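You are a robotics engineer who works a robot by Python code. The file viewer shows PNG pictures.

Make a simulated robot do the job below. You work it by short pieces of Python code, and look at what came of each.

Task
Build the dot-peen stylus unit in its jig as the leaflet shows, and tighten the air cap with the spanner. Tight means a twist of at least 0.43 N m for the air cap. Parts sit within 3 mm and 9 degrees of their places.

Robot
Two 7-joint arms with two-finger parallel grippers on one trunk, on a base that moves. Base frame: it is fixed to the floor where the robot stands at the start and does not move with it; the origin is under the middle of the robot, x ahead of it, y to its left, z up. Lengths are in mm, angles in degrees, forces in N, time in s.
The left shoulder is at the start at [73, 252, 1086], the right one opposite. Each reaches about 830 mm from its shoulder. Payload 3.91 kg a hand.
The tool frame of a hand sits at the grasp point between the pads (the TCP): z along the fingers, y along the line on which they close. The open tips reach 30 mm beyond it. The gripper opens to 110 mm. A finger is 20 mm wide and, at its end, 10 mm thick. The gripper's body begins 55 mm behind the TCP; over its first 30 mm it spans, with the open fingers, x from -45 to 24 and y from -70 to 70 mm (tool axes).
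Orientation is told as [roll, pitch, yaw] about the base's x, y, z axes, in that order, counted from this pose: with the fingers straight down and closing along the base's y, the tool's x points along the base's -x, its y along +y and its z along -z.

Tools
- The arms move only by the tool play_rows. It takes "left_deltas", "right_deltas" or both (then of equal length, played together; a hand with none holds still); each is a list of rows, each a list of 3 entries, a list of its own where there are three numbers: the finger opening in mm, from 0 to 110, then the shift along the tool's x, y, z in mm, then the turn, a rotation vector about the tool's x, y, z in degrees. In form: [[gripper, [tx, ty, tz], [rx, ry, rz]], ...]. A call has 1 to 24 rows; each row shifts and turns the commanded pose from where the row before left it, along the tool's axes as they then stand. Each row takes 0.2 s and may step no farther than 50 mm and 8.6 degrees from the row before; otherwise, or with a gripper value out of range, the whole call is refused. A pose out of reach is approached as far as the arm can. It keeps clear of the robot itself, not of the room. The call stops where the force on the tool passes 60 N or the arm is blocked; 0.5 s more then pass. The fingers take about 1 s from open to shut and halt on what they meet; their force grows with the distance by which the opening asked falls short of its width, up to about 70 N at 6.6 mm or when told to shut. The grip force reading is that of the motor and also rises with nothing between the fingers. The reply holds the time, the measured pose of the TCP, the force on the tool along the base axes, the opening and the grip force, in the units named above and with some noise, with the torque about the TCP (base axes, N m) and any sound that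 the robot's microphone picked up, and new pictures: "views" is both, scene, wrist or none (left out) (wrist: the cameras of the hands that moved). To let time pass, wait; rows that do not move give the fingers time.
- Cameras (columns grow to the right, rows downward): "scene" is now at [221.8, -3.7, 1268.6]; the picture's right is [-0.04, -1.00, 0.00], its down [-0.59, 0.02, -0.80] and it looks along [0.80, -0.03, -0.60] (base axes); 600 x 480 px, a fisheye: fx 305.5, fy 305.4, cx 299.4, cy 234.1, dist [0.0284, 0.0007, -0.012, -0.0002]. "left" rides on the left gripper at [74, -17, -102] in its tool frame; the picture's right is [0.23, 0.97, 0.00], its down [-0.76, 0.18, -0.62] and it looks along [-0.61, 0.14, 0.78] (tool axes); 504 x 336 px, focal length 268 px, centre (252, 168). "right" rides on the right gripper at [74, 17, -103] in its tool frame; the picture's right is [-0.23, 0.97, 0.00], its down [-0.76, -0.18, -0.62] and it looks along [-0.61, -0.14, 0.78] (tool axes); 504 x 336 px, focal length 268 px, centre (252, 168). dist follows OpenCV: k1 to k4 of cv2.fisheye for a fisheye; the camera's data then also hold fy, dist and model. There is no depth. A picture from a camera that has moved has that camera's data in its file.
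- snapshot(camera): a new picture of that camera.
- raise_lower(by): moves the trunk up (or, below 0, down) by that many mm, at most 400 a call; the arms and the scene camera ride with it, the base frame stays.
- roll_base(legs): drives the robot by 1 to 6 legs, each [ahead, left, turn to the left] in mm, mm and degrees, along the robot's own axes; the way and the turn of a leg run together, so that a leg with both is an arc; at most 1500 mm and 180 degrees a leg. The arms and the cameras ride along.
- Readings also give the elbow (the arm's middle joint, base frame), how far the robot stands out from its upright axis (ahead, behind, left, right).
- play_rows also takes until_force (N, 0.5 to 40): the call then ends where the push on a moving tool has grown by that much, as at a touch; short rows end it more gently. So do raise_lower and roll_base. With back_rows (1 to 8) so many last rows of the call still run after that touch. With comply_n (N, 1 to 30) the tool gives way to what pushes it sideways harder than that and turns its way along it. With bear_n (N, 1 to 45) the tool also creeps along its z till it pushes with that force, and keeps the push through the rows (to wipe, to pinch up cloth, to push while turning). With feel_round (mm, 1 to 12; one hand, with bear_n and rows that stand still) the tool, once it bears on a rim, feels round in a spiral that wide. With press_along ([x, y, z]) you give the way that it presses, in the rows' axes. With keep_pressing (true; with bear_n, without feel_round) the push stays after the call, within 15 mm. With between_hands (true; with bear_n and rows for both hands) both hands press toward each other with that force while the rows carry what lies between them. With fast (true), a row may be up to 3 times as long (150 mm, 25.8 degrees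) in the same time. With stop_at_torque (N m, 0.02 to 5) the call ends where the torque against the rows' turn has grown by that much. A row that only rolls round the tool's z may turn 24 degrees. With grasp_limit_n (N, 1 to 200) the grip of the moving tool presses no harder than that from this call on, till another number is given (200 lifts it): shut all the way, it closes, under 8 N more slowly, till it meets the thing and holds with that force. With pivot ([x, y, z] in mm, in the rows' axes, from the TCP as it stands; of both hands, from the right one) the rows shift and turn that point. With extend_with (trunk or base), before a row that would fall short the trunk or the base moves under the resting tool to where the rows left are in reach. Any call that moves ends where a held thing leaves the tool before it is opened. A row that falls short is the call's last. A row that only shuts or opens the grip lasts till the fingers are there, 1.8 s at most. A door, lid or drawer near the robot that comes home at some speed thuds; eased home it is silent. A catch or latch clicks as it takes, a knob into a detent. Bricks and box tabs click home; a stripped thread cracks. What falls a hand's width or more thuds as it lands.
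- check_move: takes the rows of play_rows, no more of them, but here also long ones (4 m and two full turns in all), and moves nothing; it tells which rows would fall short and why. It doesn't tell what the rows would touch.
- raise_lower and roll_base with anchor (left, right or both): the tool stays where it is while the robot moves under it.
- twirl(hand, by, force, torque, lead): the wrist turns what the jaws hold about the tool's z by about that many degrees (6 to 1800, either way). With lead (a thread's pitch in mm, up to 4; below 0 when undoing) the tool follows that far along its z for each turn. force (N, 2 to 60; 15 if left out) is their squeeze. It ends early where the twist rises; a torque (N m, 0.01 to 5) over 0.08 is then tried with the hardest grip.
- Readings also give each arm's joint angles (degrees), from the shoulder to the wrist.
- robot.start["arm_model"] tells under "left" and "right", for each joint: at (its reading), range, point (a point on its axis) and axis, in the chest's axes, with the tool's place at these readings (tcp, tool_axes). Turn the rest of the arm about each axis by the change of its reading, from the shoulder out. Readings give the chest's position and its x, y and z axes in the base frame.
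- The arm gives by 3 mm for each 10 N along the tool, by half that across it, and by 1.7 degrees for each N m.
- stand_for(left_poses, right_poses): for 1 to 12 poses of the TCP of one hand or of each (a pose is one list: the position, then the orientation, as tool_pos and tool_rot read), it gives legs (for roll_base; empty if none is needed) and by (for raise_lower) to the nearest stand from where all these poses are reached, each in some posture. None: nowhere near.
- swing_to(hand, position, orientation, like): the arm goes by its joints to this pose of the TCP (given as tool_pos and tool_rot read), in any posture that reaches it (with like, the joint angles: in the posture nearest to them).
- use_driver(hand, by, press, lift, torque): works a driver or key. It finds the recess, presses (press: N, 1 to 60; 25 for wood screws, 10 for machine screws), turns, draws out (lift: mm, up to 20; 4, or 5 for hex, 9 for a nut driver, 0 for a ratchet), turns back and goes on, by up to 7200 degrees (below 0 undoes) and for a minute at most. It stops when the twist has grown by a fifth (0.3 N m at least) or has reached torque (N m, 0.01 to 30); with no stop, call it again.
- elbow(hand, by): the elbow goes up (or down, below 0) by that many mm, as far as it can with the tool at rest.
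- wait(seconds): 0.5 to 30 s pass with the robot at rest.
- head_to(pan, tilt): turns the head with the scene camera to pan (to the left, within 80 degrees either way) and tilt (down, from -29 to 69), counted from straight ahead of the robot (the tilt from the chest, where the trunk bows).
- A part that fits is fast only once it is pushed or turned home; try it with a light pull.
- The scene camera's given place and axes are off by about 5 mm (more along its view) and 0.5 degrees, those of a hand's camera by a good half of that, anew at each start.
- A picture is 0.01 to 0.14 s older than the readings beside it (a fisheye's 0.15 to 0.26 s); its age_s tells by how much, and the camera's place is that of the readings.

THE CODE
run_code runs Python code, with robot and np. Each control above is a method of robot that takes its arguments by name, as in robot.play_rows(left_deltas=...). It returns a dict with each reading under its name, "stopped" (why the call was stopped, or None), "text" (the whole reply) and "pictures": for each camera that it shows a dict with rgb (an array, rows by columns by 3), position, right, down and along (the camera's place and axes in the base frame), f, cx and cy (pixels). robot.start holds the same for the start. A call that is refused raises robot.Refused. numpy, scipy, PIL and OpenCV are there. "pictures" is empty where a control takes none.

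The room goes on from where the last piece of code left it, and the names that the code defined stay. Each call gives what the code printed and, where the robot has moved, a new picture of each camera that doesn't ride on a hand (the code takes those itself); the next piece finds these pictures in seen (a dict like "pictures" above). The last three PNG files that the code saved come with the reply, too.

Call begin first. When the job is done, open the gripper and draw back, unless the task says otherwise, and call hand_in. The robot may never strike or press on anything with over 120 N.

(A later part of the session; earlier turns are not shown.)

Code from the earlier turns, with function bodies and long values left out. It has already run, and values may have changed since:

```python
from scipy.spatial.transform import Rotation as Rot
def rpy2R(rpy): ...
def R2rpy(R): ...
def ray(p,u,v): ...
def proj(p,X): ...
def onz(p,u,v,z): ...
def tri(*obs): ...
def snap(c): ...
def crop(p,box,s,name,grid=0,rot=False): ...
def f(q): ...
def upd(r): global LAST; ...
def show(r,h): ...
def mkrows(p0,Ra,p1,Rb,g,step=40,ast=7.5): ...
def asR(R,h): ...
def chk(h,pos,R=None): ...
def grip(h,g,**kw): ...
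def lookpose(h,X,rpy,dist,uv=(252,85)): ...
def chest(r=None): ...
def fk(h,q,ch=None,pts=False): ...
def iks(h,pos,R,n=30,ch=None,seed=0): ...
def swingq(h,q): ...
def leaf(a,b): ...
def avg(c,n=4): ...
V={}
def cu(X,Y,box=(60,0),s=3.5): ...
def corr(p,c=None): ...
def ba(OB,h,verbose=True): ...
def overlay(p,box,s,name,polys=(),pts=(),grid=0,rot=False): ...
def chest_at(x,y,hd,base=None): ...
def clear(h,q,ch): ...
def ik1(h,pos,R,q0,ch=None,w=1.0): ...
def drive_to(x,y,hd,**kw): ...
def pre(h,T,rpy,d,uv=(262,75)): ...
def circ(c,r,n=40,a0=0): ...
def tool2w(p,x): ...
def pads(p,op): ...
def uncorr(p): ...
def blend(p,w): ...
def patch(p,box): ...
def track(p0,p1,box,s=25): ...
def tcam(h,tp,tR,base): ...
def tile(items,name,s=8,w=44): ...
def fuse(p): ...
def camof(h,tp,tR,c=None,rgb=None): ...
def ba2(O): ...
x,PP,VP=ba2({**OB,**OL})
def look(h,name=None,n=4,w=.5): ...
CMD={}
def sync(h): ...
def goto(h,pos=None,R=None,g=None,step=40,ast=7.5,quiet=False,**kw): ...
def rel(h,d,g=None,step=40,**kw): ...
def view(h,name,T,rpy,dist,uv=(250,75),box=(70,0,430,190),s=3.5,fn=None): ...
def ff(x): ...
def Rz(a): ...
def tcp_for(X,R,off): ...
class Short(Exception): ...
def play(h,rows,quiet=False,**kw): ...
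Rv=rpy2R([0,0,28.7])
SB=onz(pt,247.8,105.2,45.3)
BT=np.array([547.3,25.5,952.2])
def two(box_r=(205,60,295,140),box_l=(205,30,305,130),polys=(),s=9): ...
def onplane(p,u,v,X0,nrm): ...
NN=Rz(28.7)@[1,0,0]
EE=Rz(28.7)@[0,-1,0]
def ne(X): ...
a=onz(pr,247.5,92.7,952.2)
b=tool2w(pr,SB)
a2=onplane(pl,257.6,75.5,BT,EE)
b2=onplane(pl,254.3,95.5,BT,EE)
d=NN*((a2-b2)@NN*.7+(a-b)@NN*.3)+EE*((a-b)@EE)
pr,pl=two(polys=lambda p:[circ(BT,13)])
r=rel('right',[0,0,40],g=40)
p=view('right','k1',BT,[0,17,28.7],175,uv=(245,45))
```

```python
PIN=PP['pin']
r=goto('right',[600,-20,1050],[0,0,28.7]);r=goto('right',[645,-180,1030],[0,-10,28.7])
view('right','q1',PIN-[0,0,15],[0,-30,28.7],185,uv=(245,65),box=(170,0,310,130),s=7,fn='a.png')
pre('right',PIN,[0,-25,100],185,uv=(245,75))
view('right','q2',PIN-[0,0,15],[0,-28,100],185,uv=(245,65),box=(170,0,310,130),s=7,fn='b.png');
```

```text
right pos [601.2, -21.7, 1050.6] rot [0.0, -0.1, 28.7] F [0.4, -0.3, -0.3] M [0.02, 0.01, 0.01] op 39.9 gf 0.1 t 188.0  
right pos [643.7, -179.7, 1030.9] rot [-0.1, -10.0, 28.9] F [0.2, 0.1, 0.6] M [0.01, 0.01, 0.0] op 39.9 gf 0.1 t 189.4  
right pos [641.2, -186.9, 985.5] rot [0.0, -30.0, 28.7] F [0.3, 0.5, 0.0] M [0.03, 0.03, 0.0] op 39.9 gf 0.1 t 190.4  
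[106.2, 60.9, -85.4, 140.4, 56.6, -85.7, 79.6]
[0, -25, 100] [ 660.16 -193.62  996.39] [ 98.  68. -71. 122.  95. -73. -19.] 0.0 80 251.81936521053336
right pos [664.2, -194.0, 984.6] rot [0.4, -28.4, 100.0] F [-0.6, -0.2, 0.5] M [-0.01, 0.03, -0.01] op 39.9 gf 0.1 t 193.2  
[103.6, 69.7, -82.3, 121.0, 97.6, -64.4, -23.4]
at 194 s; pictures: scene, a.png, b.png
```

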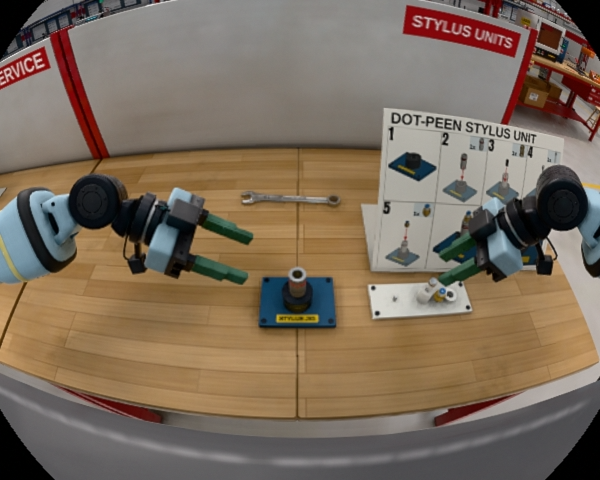

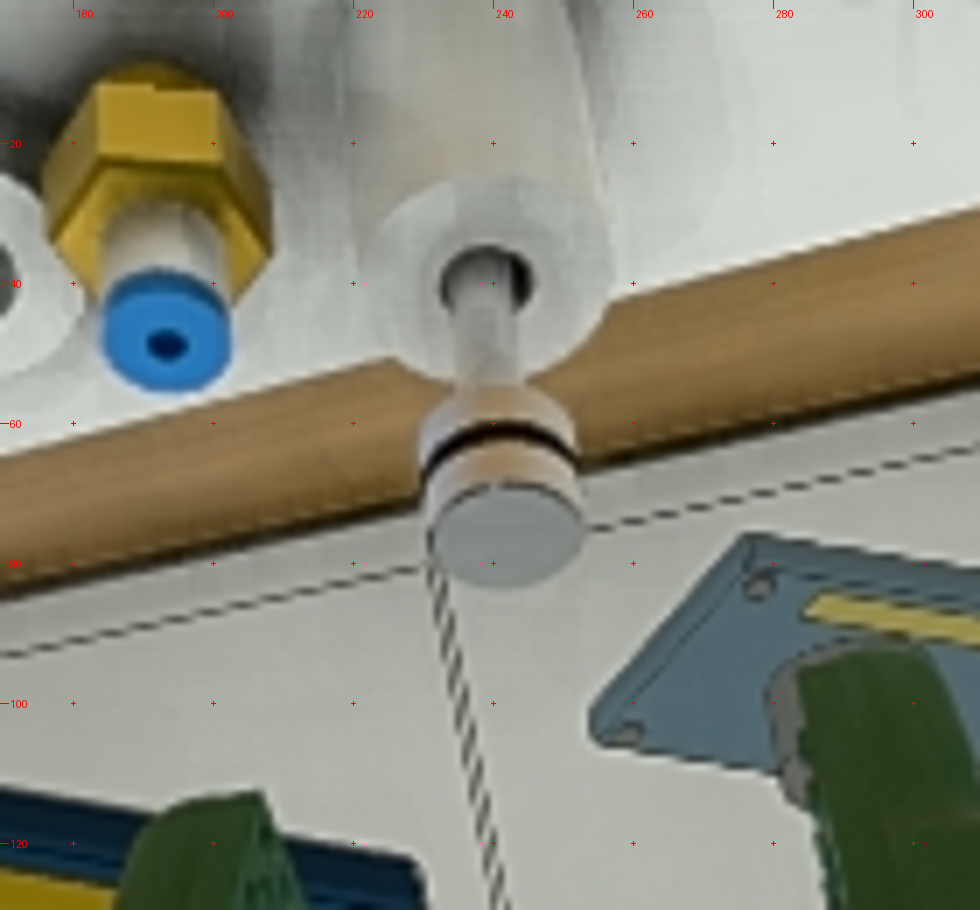

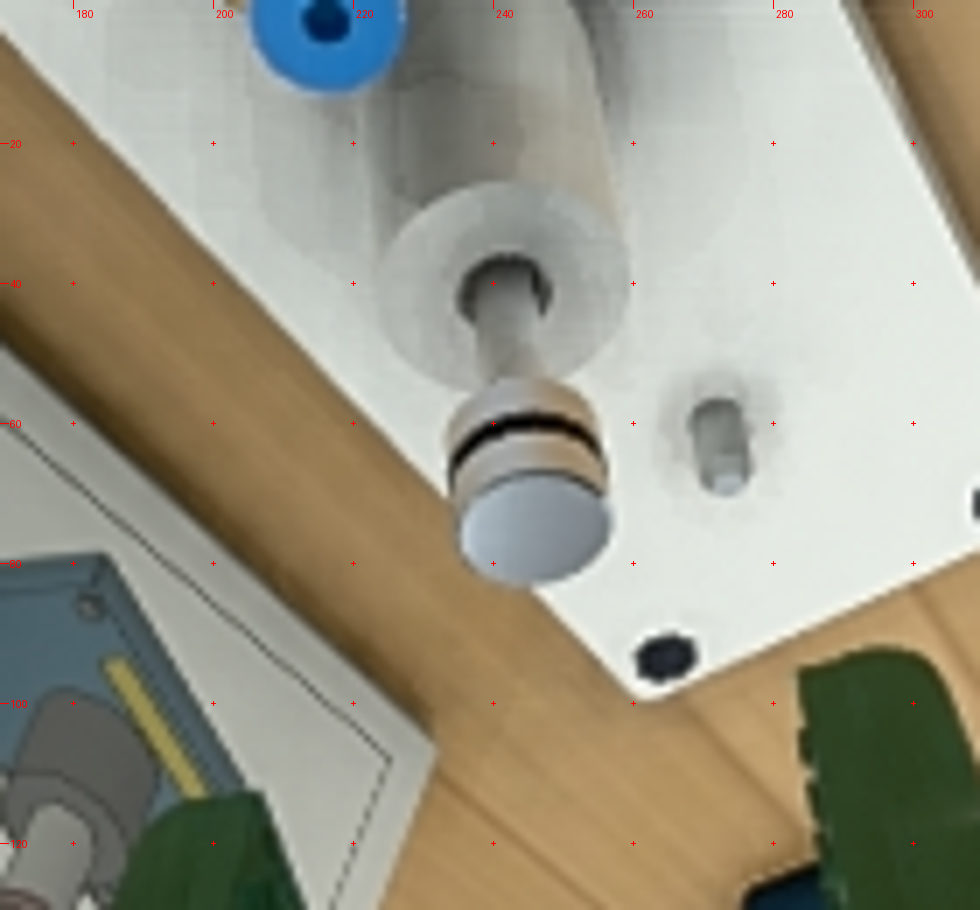

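```python
X,e_=tri((V['q1'],242,75.8),(V['q2'],245.9,74.8));print(X,e_,PIN)
Hh,e_=tri((V['q1'],239.1,40),(V['q2'],241.7,41.3));print(Hh,e_)
print(tri((V['q1'],193.4,48.7),(V['q2'],216,2)),PP['blue'])
PIN=(X+PIN)/2
overlay(V['q1'],(210,20,280,100),9,'a.png',polys=[circ(X,6.3),circ(X-[0,0,10],6.3),circ([X[0],X[1],Hh[2]],3)])
r=goto('right',PIN+[0,0,60],Rv,g=26)
r=goto('right',PIN+[0,0,22.5],Rv,step=8,until_force=4)
p=look('right','q3');overlay(p,(200,70,300,150),9,'b.png',polys=[circ(PIN,6.3),circ(PIN-[0,0,10],6.3)],grid=10);print(p['tp'],PIN)
```

```text
[ 658.77 -177.48  925.31] [0.24, 0.24] [ 658.2  -176.68  925.75]
[ 658.32 -176.27  896.03] [0.26, 0.26]
(array([ 671.07, -204.31,  896.02]), [0.22, 0.22]) [ 670.59 -203.36  895.63]
right pos [660.4, -177.5, 986.6] rot [-0.2, 0.1, 28.6] F [-0.3, 0.0, 0.0] M [-0.03, 0.01, 0.04] op 27.5 gf 0.1 t 196.5  
right pos [659.0, -177.3, 949.6] rot [-0.2, 0.1, 28.6] F [0.8, -0.7, -0.3] M [0.0, 0.0, -0.01] op 26.7 gf 0.0 t 198.9  
[ 658.98 -177.16  949.34] [ 658.48 -177.08  925.53]
at 199 s; pictures: scene, a.png, b.png
```

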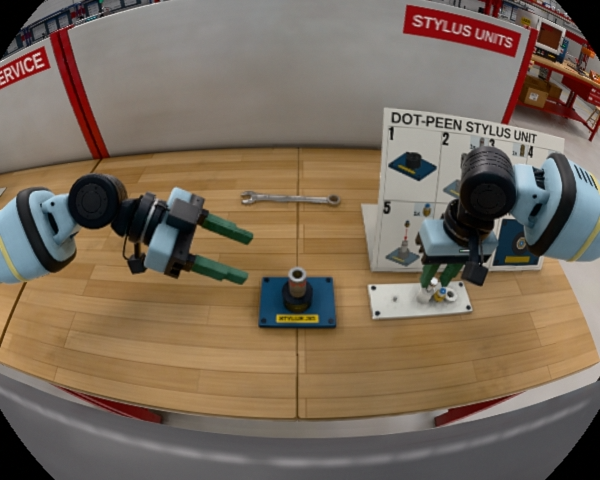

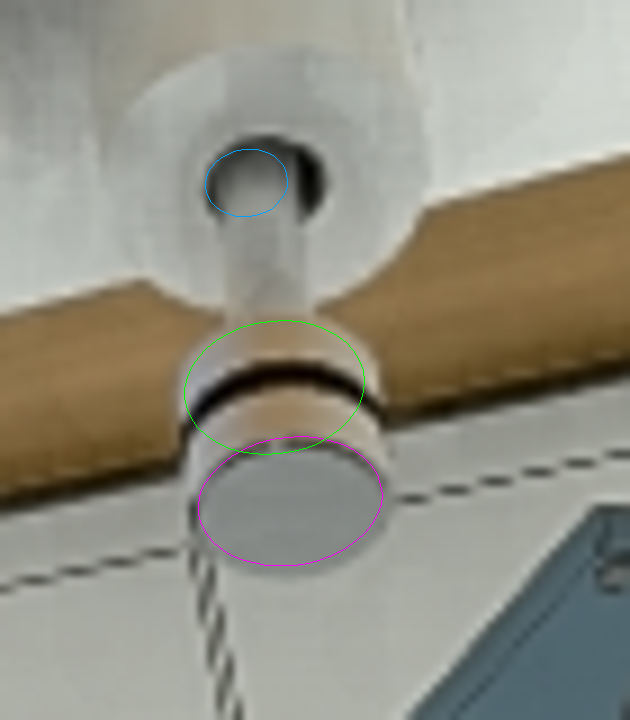

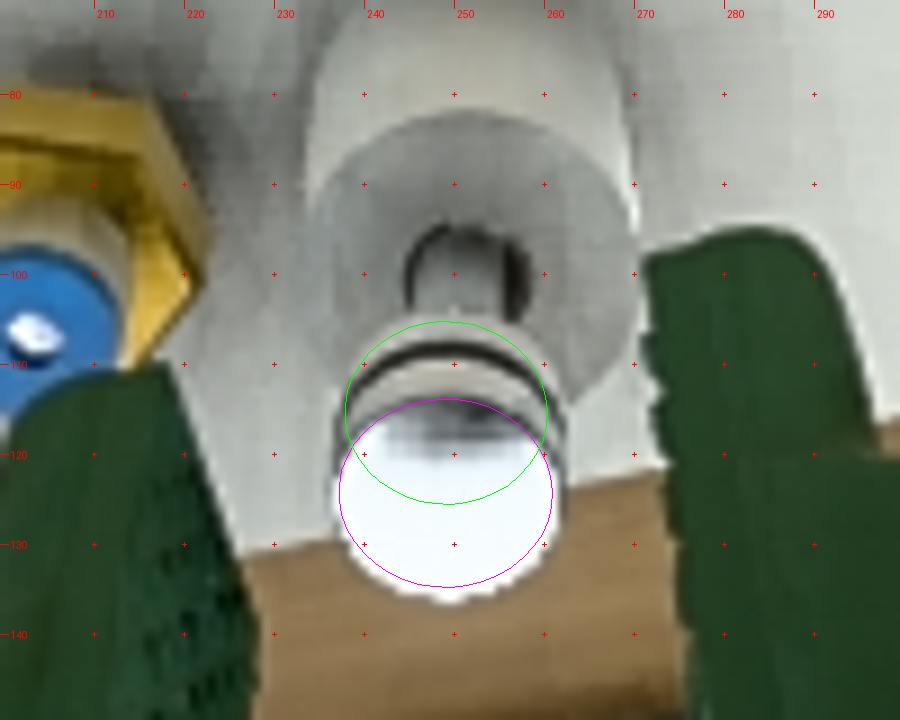

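```python
r=play('right',[[26,[0,.7,1.0],[0,0,0]]])
r=grip('right',0,grasp_limit_n=22)
p=look('right','q4');crop(p,(200,70,300,150),9,'a.png',grid=10);Ts=(p['tp'].copy(),p['tR'].copy());print(Ts[0])
r=rel('right',[0,0,50],step=4,until_force=5)
p=look('right','q5');crop(p,(200,50,300,150),9,'b.png',grid=10)
```

```text
right pos [660.5, -177.3, 947.6] rot [-0.2, 0.1, 28.7] F [-1.0, 0.4, 0.5] M [0.01, 0.0, -0.03] op 26.7 gf 0.0 t 199.8  
right pos [658.4, -176.5, 948.3] rot [-0.2, 0.1, 28.7] F [-0.1, -0.2, 0.5] M [0.0, 0.05, 0.03] op 12.6 gf 18.4 t 201.2  
[ 658.86 -176.48  948.42]
right pos [660.1, -177.5, 996.9] rot [-0.2, 0.0, 28.6] F [0.5, 1.0, 0.1] M [0.03, 0.0, 0.01] op 12.6 gf 18.3 t 204.7
at 205 s; pictures: scene, a.png, b.png
```

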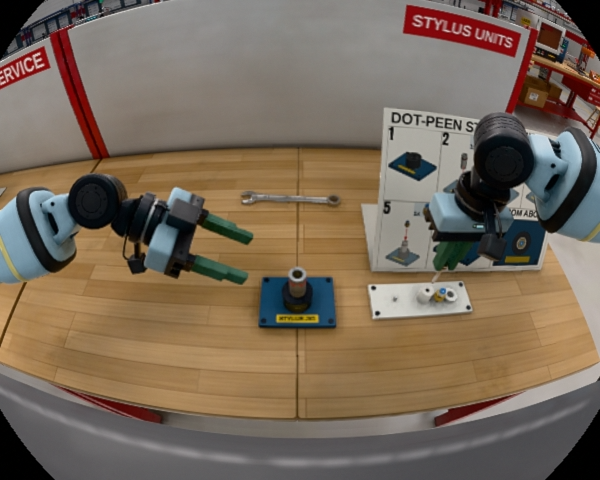

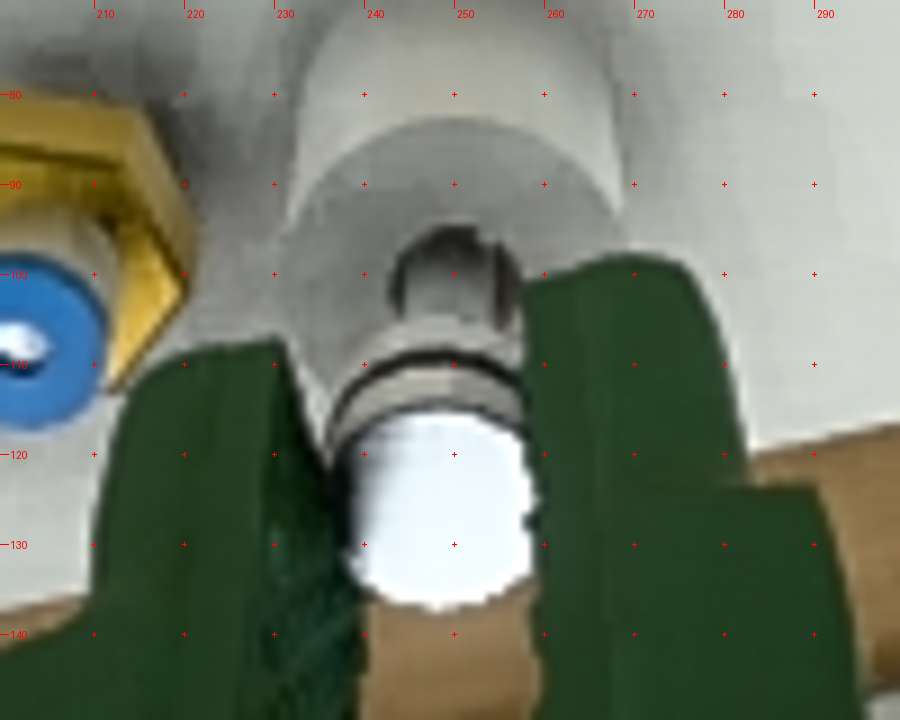

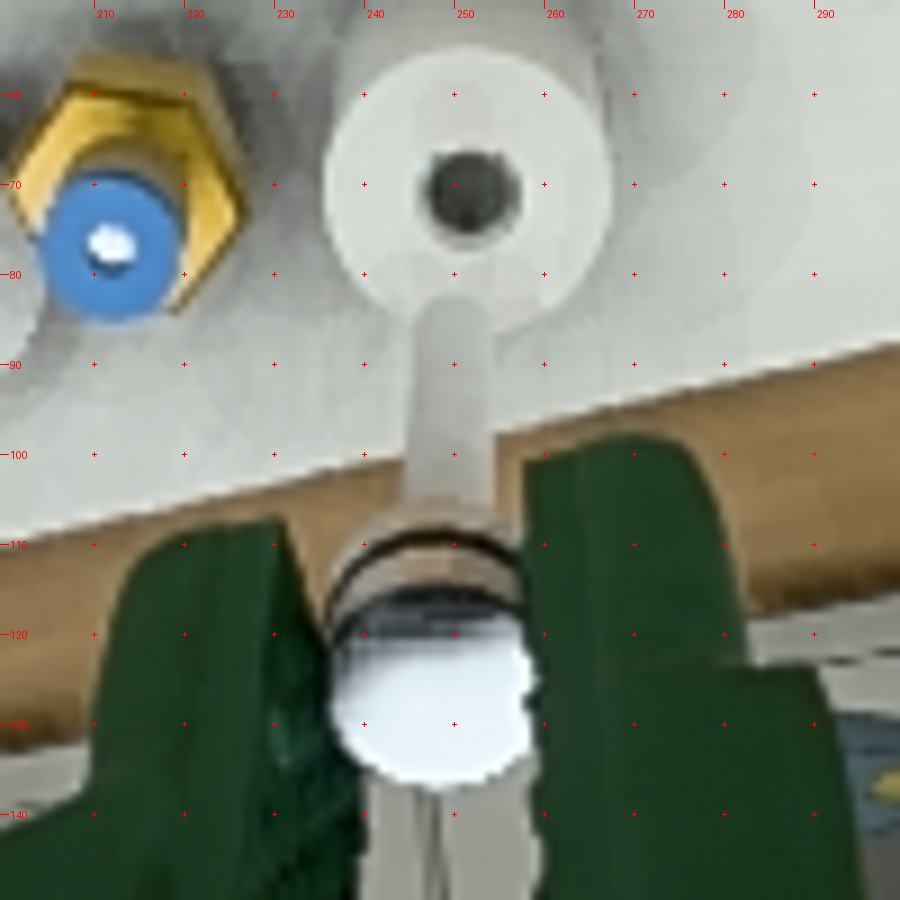

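```python
TIP=np.array([0.5,1.0,82.])
r=goto('right',[655,-175,1075])
r=goto('right',tcp_for(BT+[0,0,40],Rv,TIP),Rv)
r=goto('right',tcp_for(BT+[0,0,12],Rv,TIP),Rv,step=10,until_force=4)
pr,pl=two(box_r=(205,50,295,145),box_l=(200,60,300,170),polys=lambda p:[circ(BT,13),[tool2w(p,TIP),tool2w(p,[0,0,23])]])
```

```text
right pos [657.2, -175.4, 1076.4] rot [0.2, 0.0, 28.7] F [0.5, -0.1, -0.4] M [0.0, 0.04, 0.01] op 12.6 gf 17.6 t 206.1  
right pos [549.2, 22.5, 1074.1] rot [0.1, 0.0, 28.7] F [0.3, 0.7, -0.9] M [0.01, 0.01, 0.0] op 12.6 gf 18.1 t 207.9  
right pos [551.8, 25.0, 1047.0] rot [0.1, 0.0, 28.7] F [0.5, -0.7, 0.4] M [-0.01, -0.04, -0.02] op 12.6 gf 17.8 t 209.5
at 211 s; pictures: scene, a.png, b.png
```

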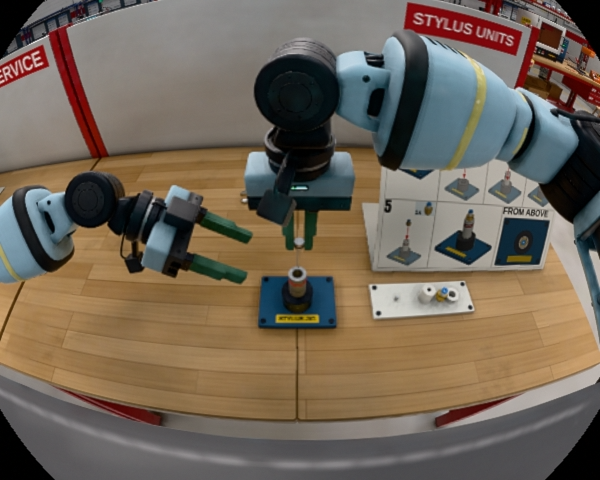

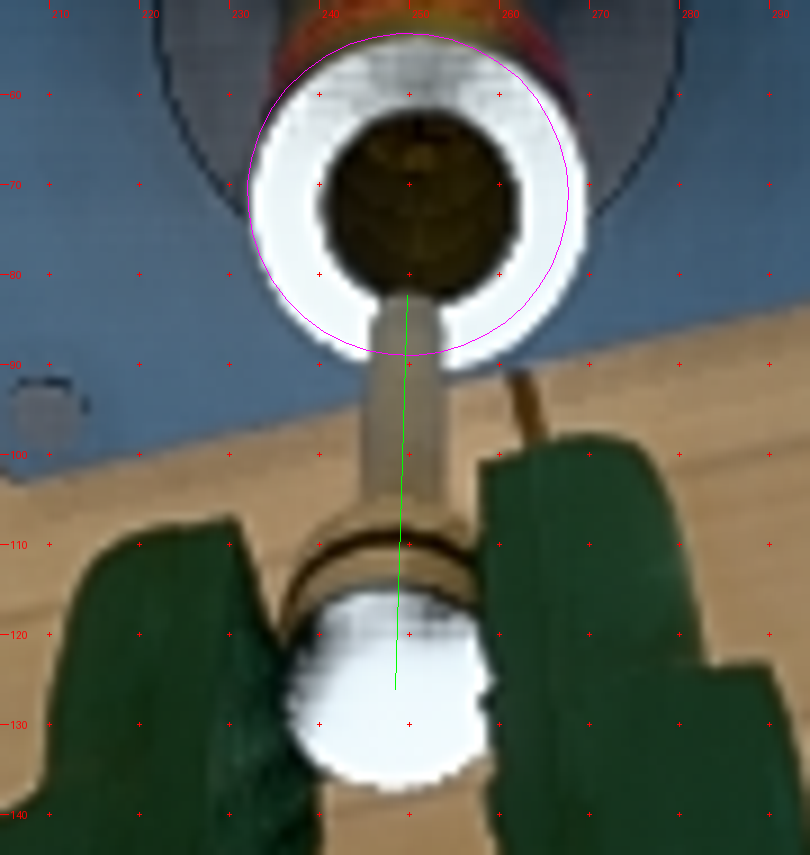

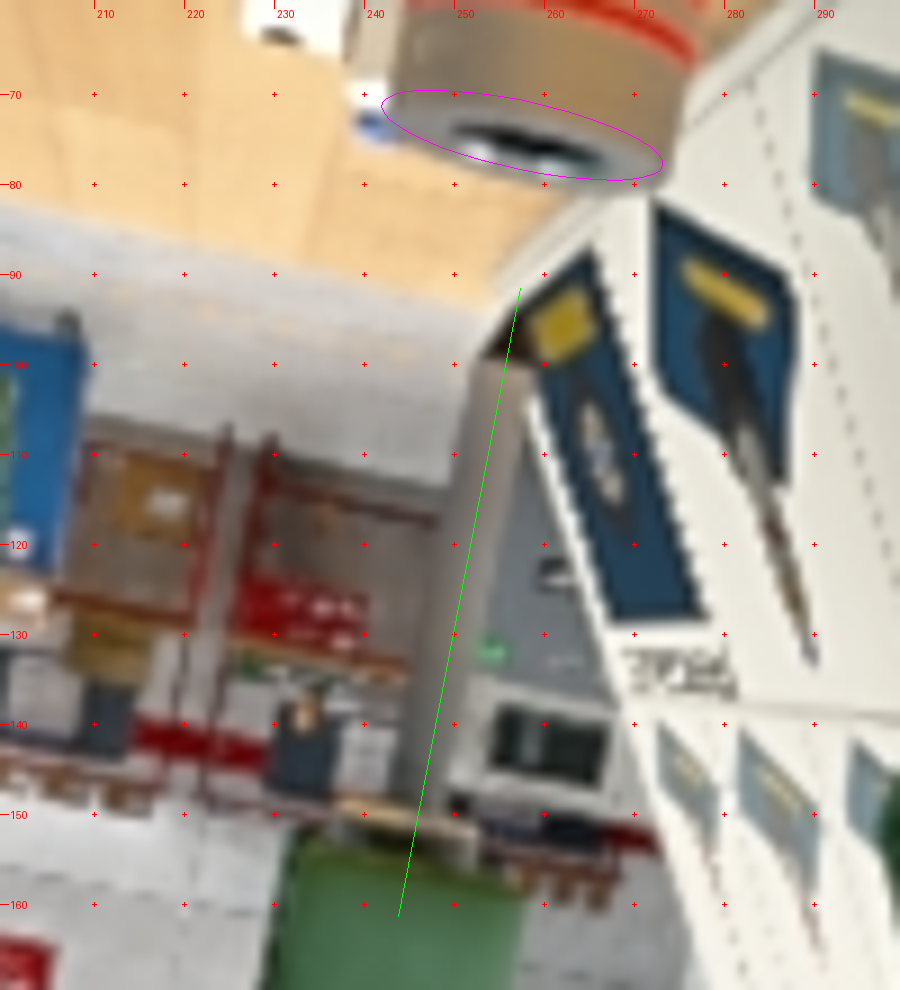

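```python
a=onz(pr,251.1,72.4,952.2);b=tool2w(pr,TIP);print('right: bore-tip',ne(a-b),a)
a2=onplane(pl,257.6,75.5,BT,EE);b2=onplane(pl,255.4,99.7,BT,EE);c2=onplane(pl,246,148,BT,EE);print('left',ne(a2-b2),ne(c2-b2))
d=NN*((a2-b2)@NN*.7+(a-b)@NN*.3)+EE*((a-b)@EE)
ax=np.array([0.3,1.15,59]);ax/=np.linalg.norm(ax)
def align(R,ax):
    w=R@ax;v=np.cross(w,[0,0,-1.]);return Rot.from_rotvec(v).as_matrix()@R
Rp=align(CMD['right'][1],ax);print(R2rpy(Rp))
tipc=CMD['right'][0]+CMD['right'][1]@TIP
r=goto('right',tcp_for(tipc+d,Rp,TIP),Rp)
r=rel('right',[0,0,-18],step=3,until_force=2.5)
pr,pl=two(box_r=(205,50,295,145),box_l=(200,50,300,160),polys=lambda p:[circ(BT,13),[tool2w(p,TIP),tool2w(p,[0,0,23])]])
```

```text
right: bore-tip [ -2.08  -1.59 -12.92] [547.43  26.5  952.2 ]
left [ -2.12  -0.   -19.26] [ 0.21 -0.   40.53]
[-1.12 -0.29 28.7 ]
right pos [546.9, 26.6, 1045.6] rot [-1.0, -0.5, 28.6] F [-0.5, -0.2, -0.5] M [0.0, 0.01, 0.03] op 12.6 gf 18.2 t 211.2  
right pos [545.8, 25.8, 1028.5] rot [-1.0, -0.5, 28.6] F [0.0, 0.9, -1.0] M [-0.03, 0.01, -0.03] op 12.6 gf 18.2 t 212.8
at 214 s; pictures: scene, a.png, b.png
```

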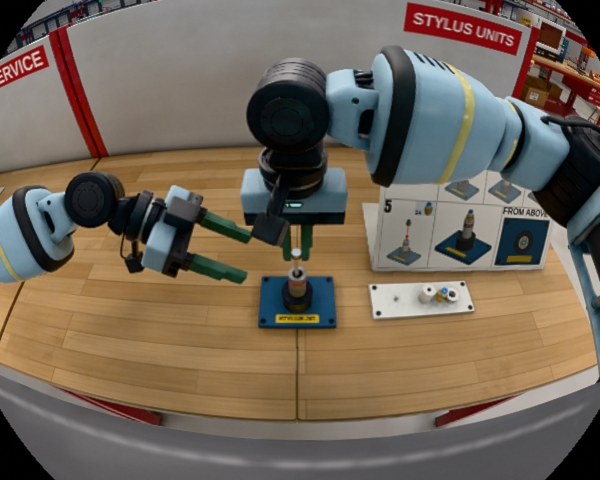

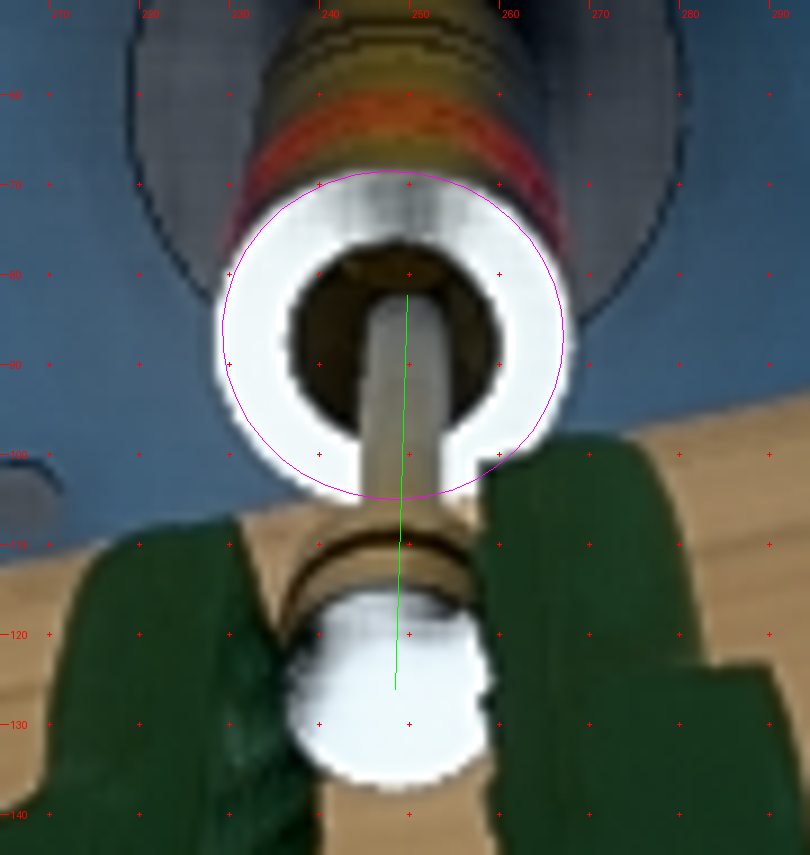

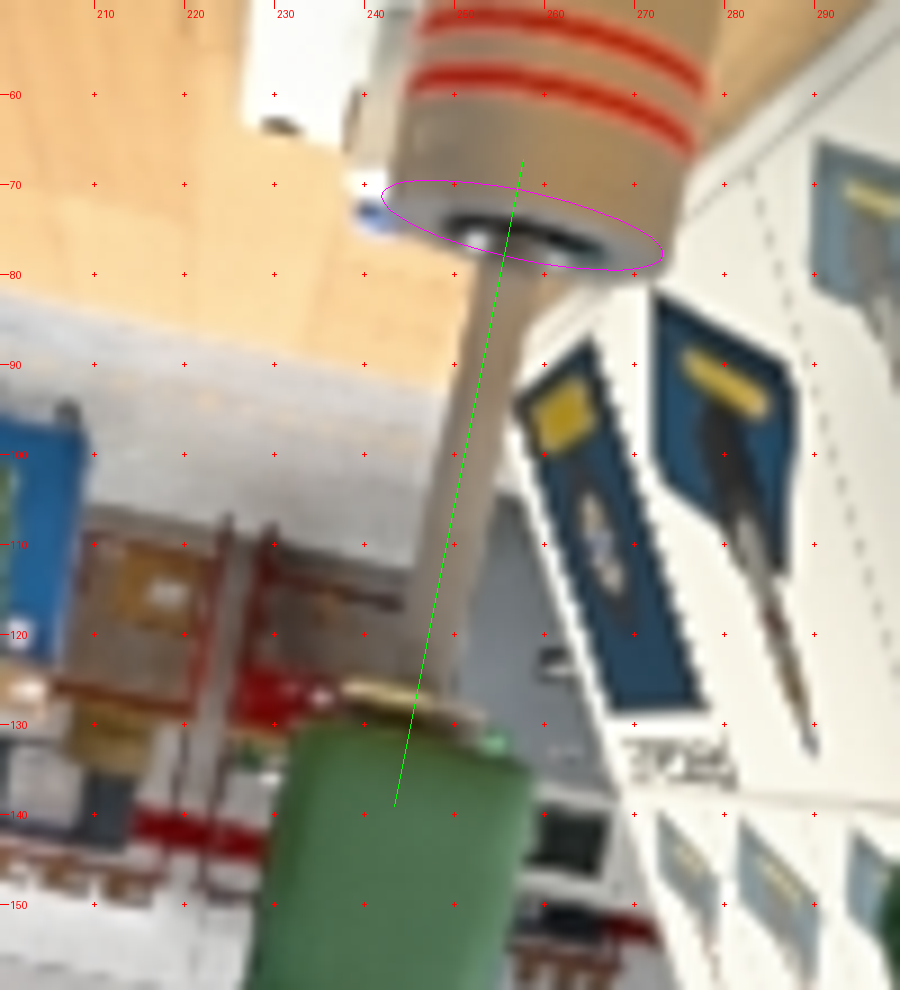

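```python
r=rel('right',NN*.9+EE*.7)
r=rel('right',[0,0,-32],step=2,until_force=2.5)
pr,pl=two(box_r=(205,60,295,145),box_l=(210,50,300,130),polys=lambda p:[circ(BT,13),[tool2w(p,TIP),tool2w(p,[0,0,23])]]);print(pr['tp'],LAST['right_wrist_force'])
```

```text
right pos [546.9, 25.9, 1028.9] rot [-1.0, -0.5, 28.6] F [-0.3, 0.4, 0.4] M [-0.03, 0.02, 0.0] op 12.6 gf 17.8 t 214.3  
right pos [546.2, 26.9, 996.9] rot [-1.0, -0.5, 28.6] F [-0.8, -0.4, -1.1] M [-0.02, -0.05, 0.04] op 12.6 gf 18.3 t 217.8  
[546.72  27.09 997.  ] [-0.6, -0.1, 0.3]
at 219 s; pictures: scene, a.png, b.png
```

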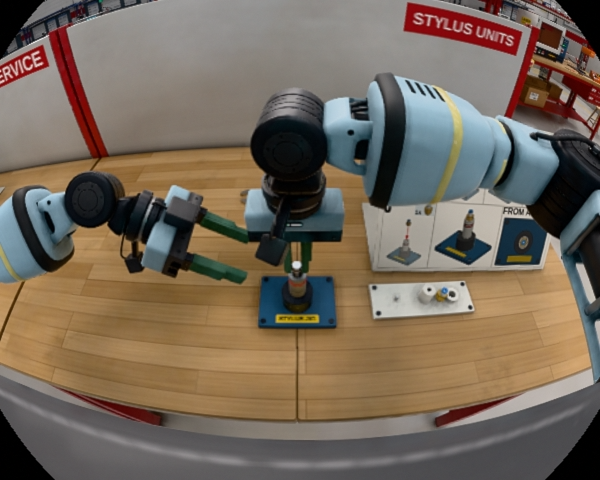

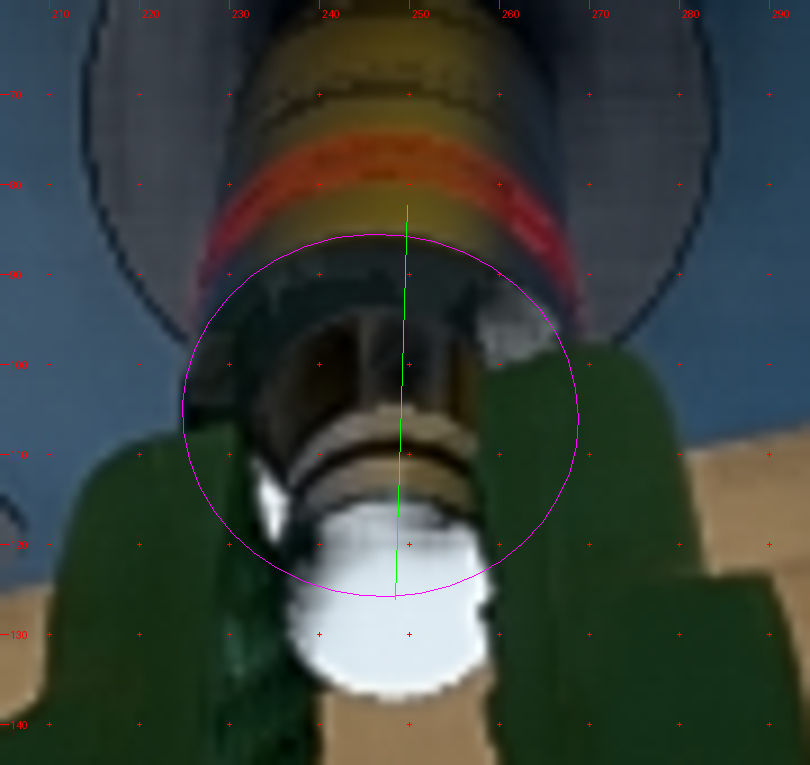

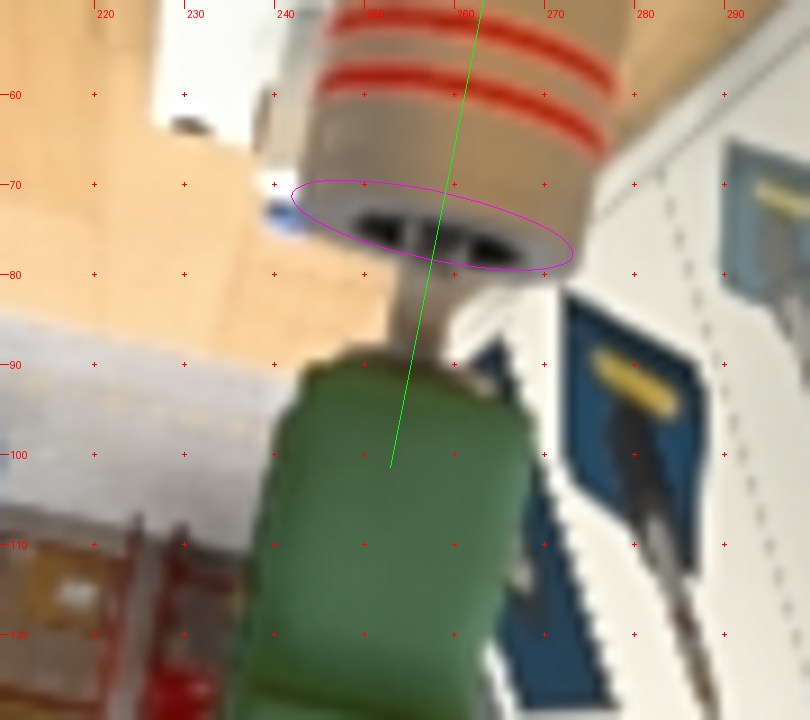

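```python
r=rel('right',EE*1.3)
r=rel('right',[0,0,-13],step=1,until_force=2.5)
pr,pl=two(box_r=(205,60,295,145),box_l=(210,50,300,130),polys=lambda p:[circ(BT,13),[tool2w(p,TIP),tool2w(p,[0,0,23])]]);print(pr['tp'],LAST['right_wrist_force'])
```

```text
right pos [547.3, 25.7, 996.8] rot [-1.0, -0.5, 28.6] F [-0.1, -0.1, -0.9] M [-0.01, 0.02, 0.03] op 12.6 gf 17.1 t 219.5  
right pos [547.9, 24.7, 982.7] rot [-1.0, -0.5, 28.6] F [-0.9, 1.0, -0.6] M [-0.03, 0.01, 0.03] op 12.6 gf 18.2 t 222.2  
[547.72  24.67 983.49] [0.2, 0.6, -1.0]
at 223 s; pictures: scene, a.png, b.png
```

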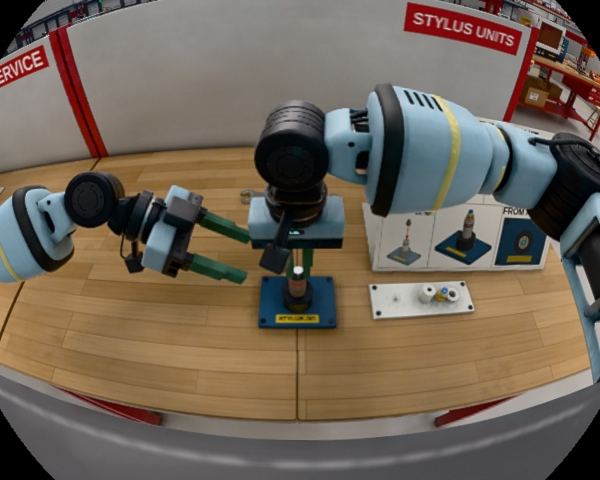

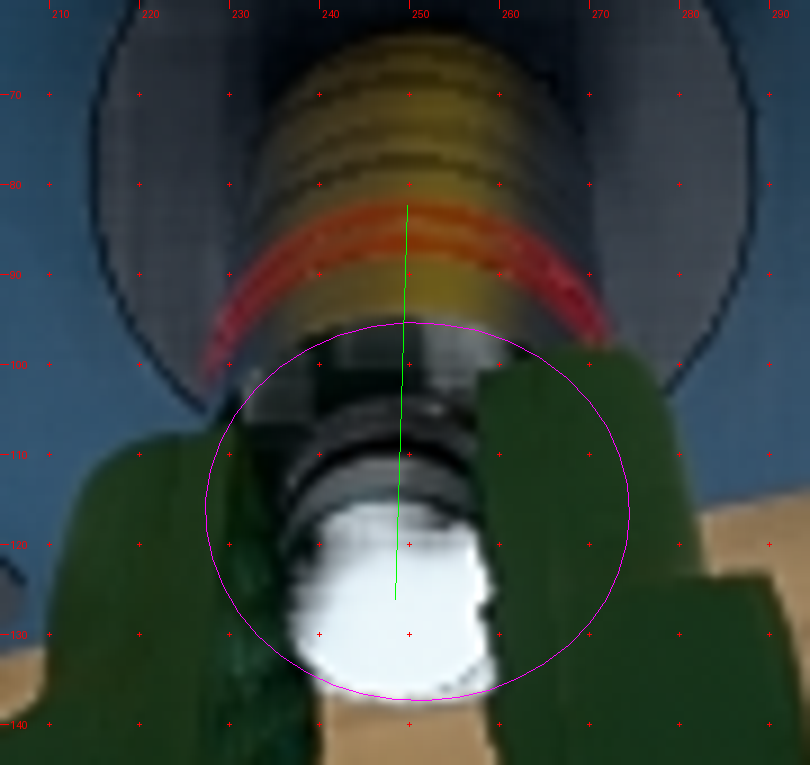

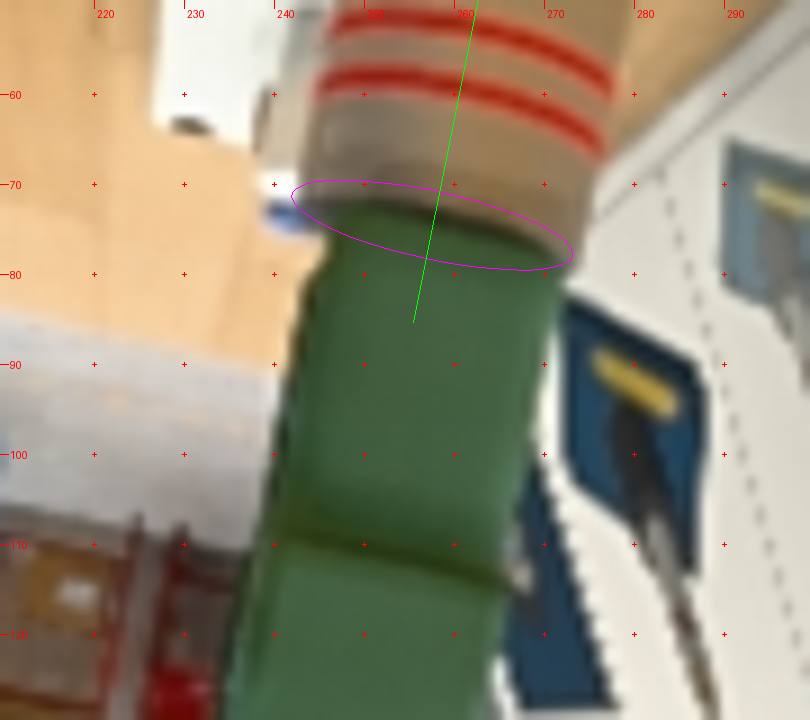

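```python
r=rel('right',-EE*.6)
r=grip('right',24);print(r['text'][-300:])
p=look('right');crop(255*(p['rgb']/255)**.7,(205,60,295,145),9,'a.png',grid=10)
r=rel('right',[0,0,40],g=40)
p=view('right','k2',BT,[0,8,28.7],170,uv=(245,55));crop(255*(p['rgb']/255)**.6,(205,5,295,95),9,'b.png',grid=10);print(ray(p,245,55))
```

```text
right pos [547.9, 24.7, 982.7] rot [-0.9, -0.5, 28.6] F [0.2, 0.7, -0.1] M [0.0, 0.0, 0.01] op 12.6 gf 18.3 t 223.5  
right pos [548.0, 24.6, 982.2] rot [-0.9, -0.5, 28.6] F [0.2, -0.6, -0.4] M [0.02, 0.0, 0.01] op 23.5 gf 0.2 t 224.1  
[90.0, -250.0]
trunk travel left (down, up): [-425.0, 89.0]
robot x, y, heading: [158.6, -179.5, 28.4]
stands out: [492.0, 280.0, 580.0, 355.0]
chest position: [192.8, -165.1, 1172.7]
chest axes: [[0.805, 0.4311, -0.4076], [-0.4721, 0.8815, 0.0], [0.3593, 0.1924, 0.9132]]
head pan, tilt: [0.1, 48.1]
right pos [548.7, 24.6, 1021.7] rot [-0.9, -0.5, 28.6] F [0.0, -0.6, 0.1] M [-0.03, 0.01, -0.01] op 40.0 gf 0.1 t 225.4  
right pos [583.1, 39.5, 1007.3] rot [0.1, 8.2, 28.8] F [-0.1, 0.3, 0.3] M [-0.02, 0.02, -0.01] op 40.0 gf 0.1 t 226.2  
[116.8, 11.5, -88.3, 84.4, 100.3, -94.8, 72.8]
(array([ 526.12,   27.36, 1117.13]), array([ 0.15, -0.  , -0.99]))
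at 227 s; pictures: scene, a.png, b.png
```

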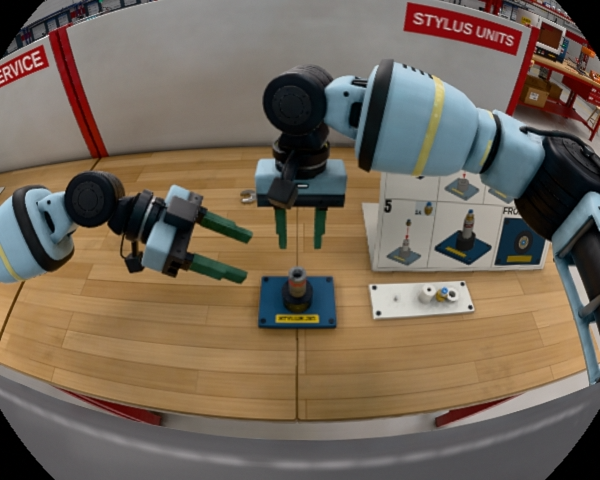

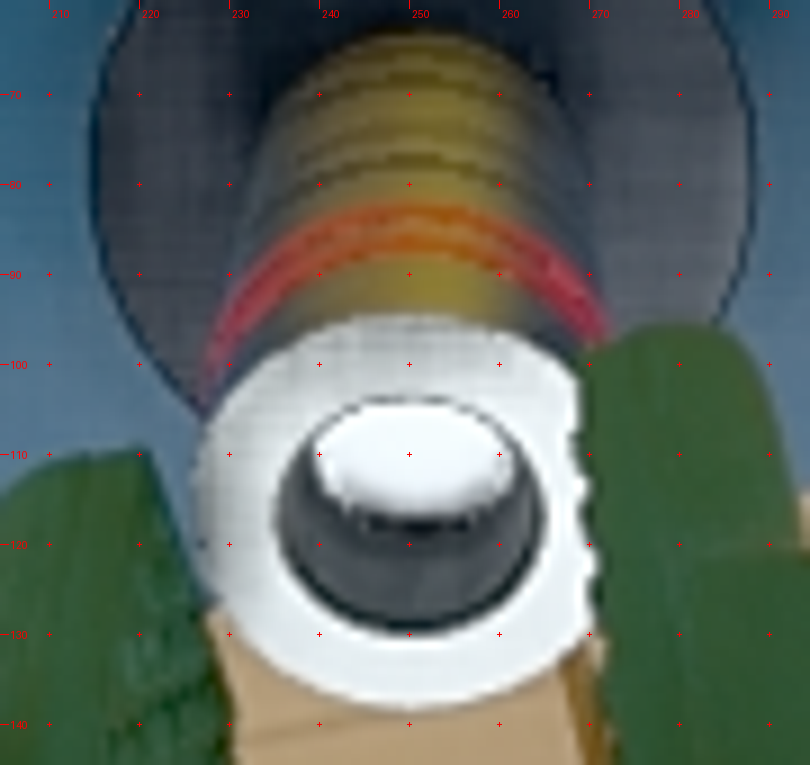

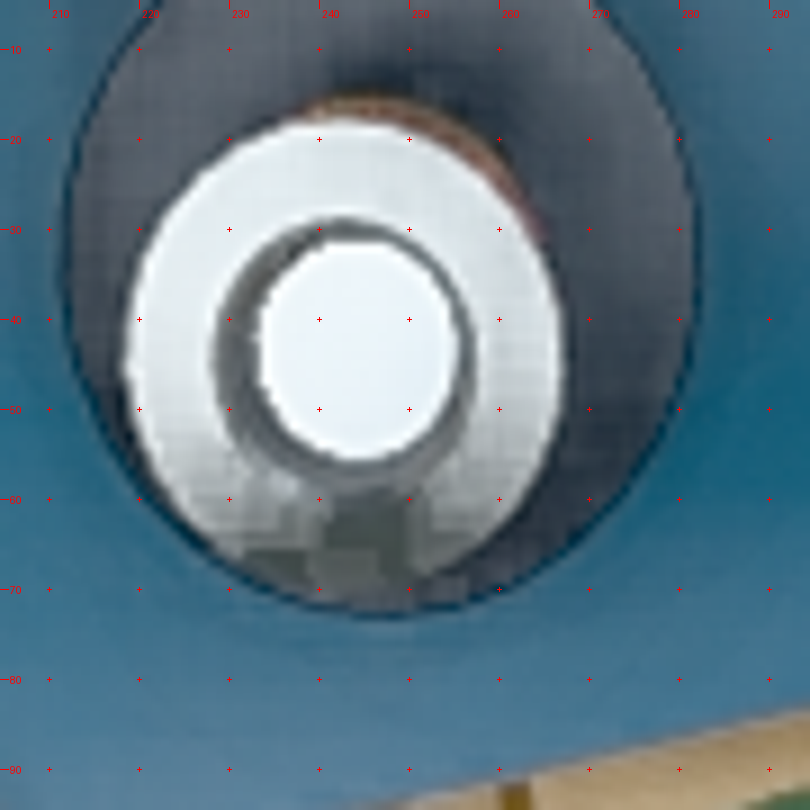

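```python
CAPT=np.array([670.8,-203.8,895.8])
r=goto('right',[600,-20,1050],[0,0,28.7]);r=goto('right',[655,-205,1020],[0,-10,28.7])
view('right','c1',CAPT-[0,0,15],[0,-30,35],175,uv=(245,65),box=(190,15,300,115),s=9,fn='a.png')
view('right','c2',CAPT-[0,0,15],[0,-15,112],175,uv=(245,65),box=(190,15,300,115),s=9,fn='b.png');
```

```text
right pos [601.7, -21.3, 1049.0] rot [0.1, -0.3, 28.7] F [-0.2, 0.0, -0.2] M [-0.01, 0.03, 0.05] op 40.0 gf 0.1 t 227.5  
right pos [655.6, -205.6, 1020.3] rot [0.0, -10.0, 29.0] F [-0.5, -0.3, -0.4] M [-0.03, 0.02, 0.01] op 40.0 gf 0.1 t 229.0  
right pos [664.8, -211.0, 944.6] rot [0.0, -29.9, 34.9] F [-0.2, -0.8, 0.5] M [-0.03, -0.01, 0.0] op 40.0 gf 0.1 t 229.9  
[107.2, 68.3, -96.3, 137.3, 51.5, -71.1, 69.2]
right pos [670.4, -197.6, 946.9] rot [-0.1, -15.0, 112.0] F [0.0, -0.9, 0.0] M [0.01, 0.02, 0.02] op 40.0 gf 0.1 t 233.0  
[115.1, 62.5, -98.3, 116.5, 95.3, -70.4, -31.5]
at 234 s; pictures: scene, a.png, b.png
```

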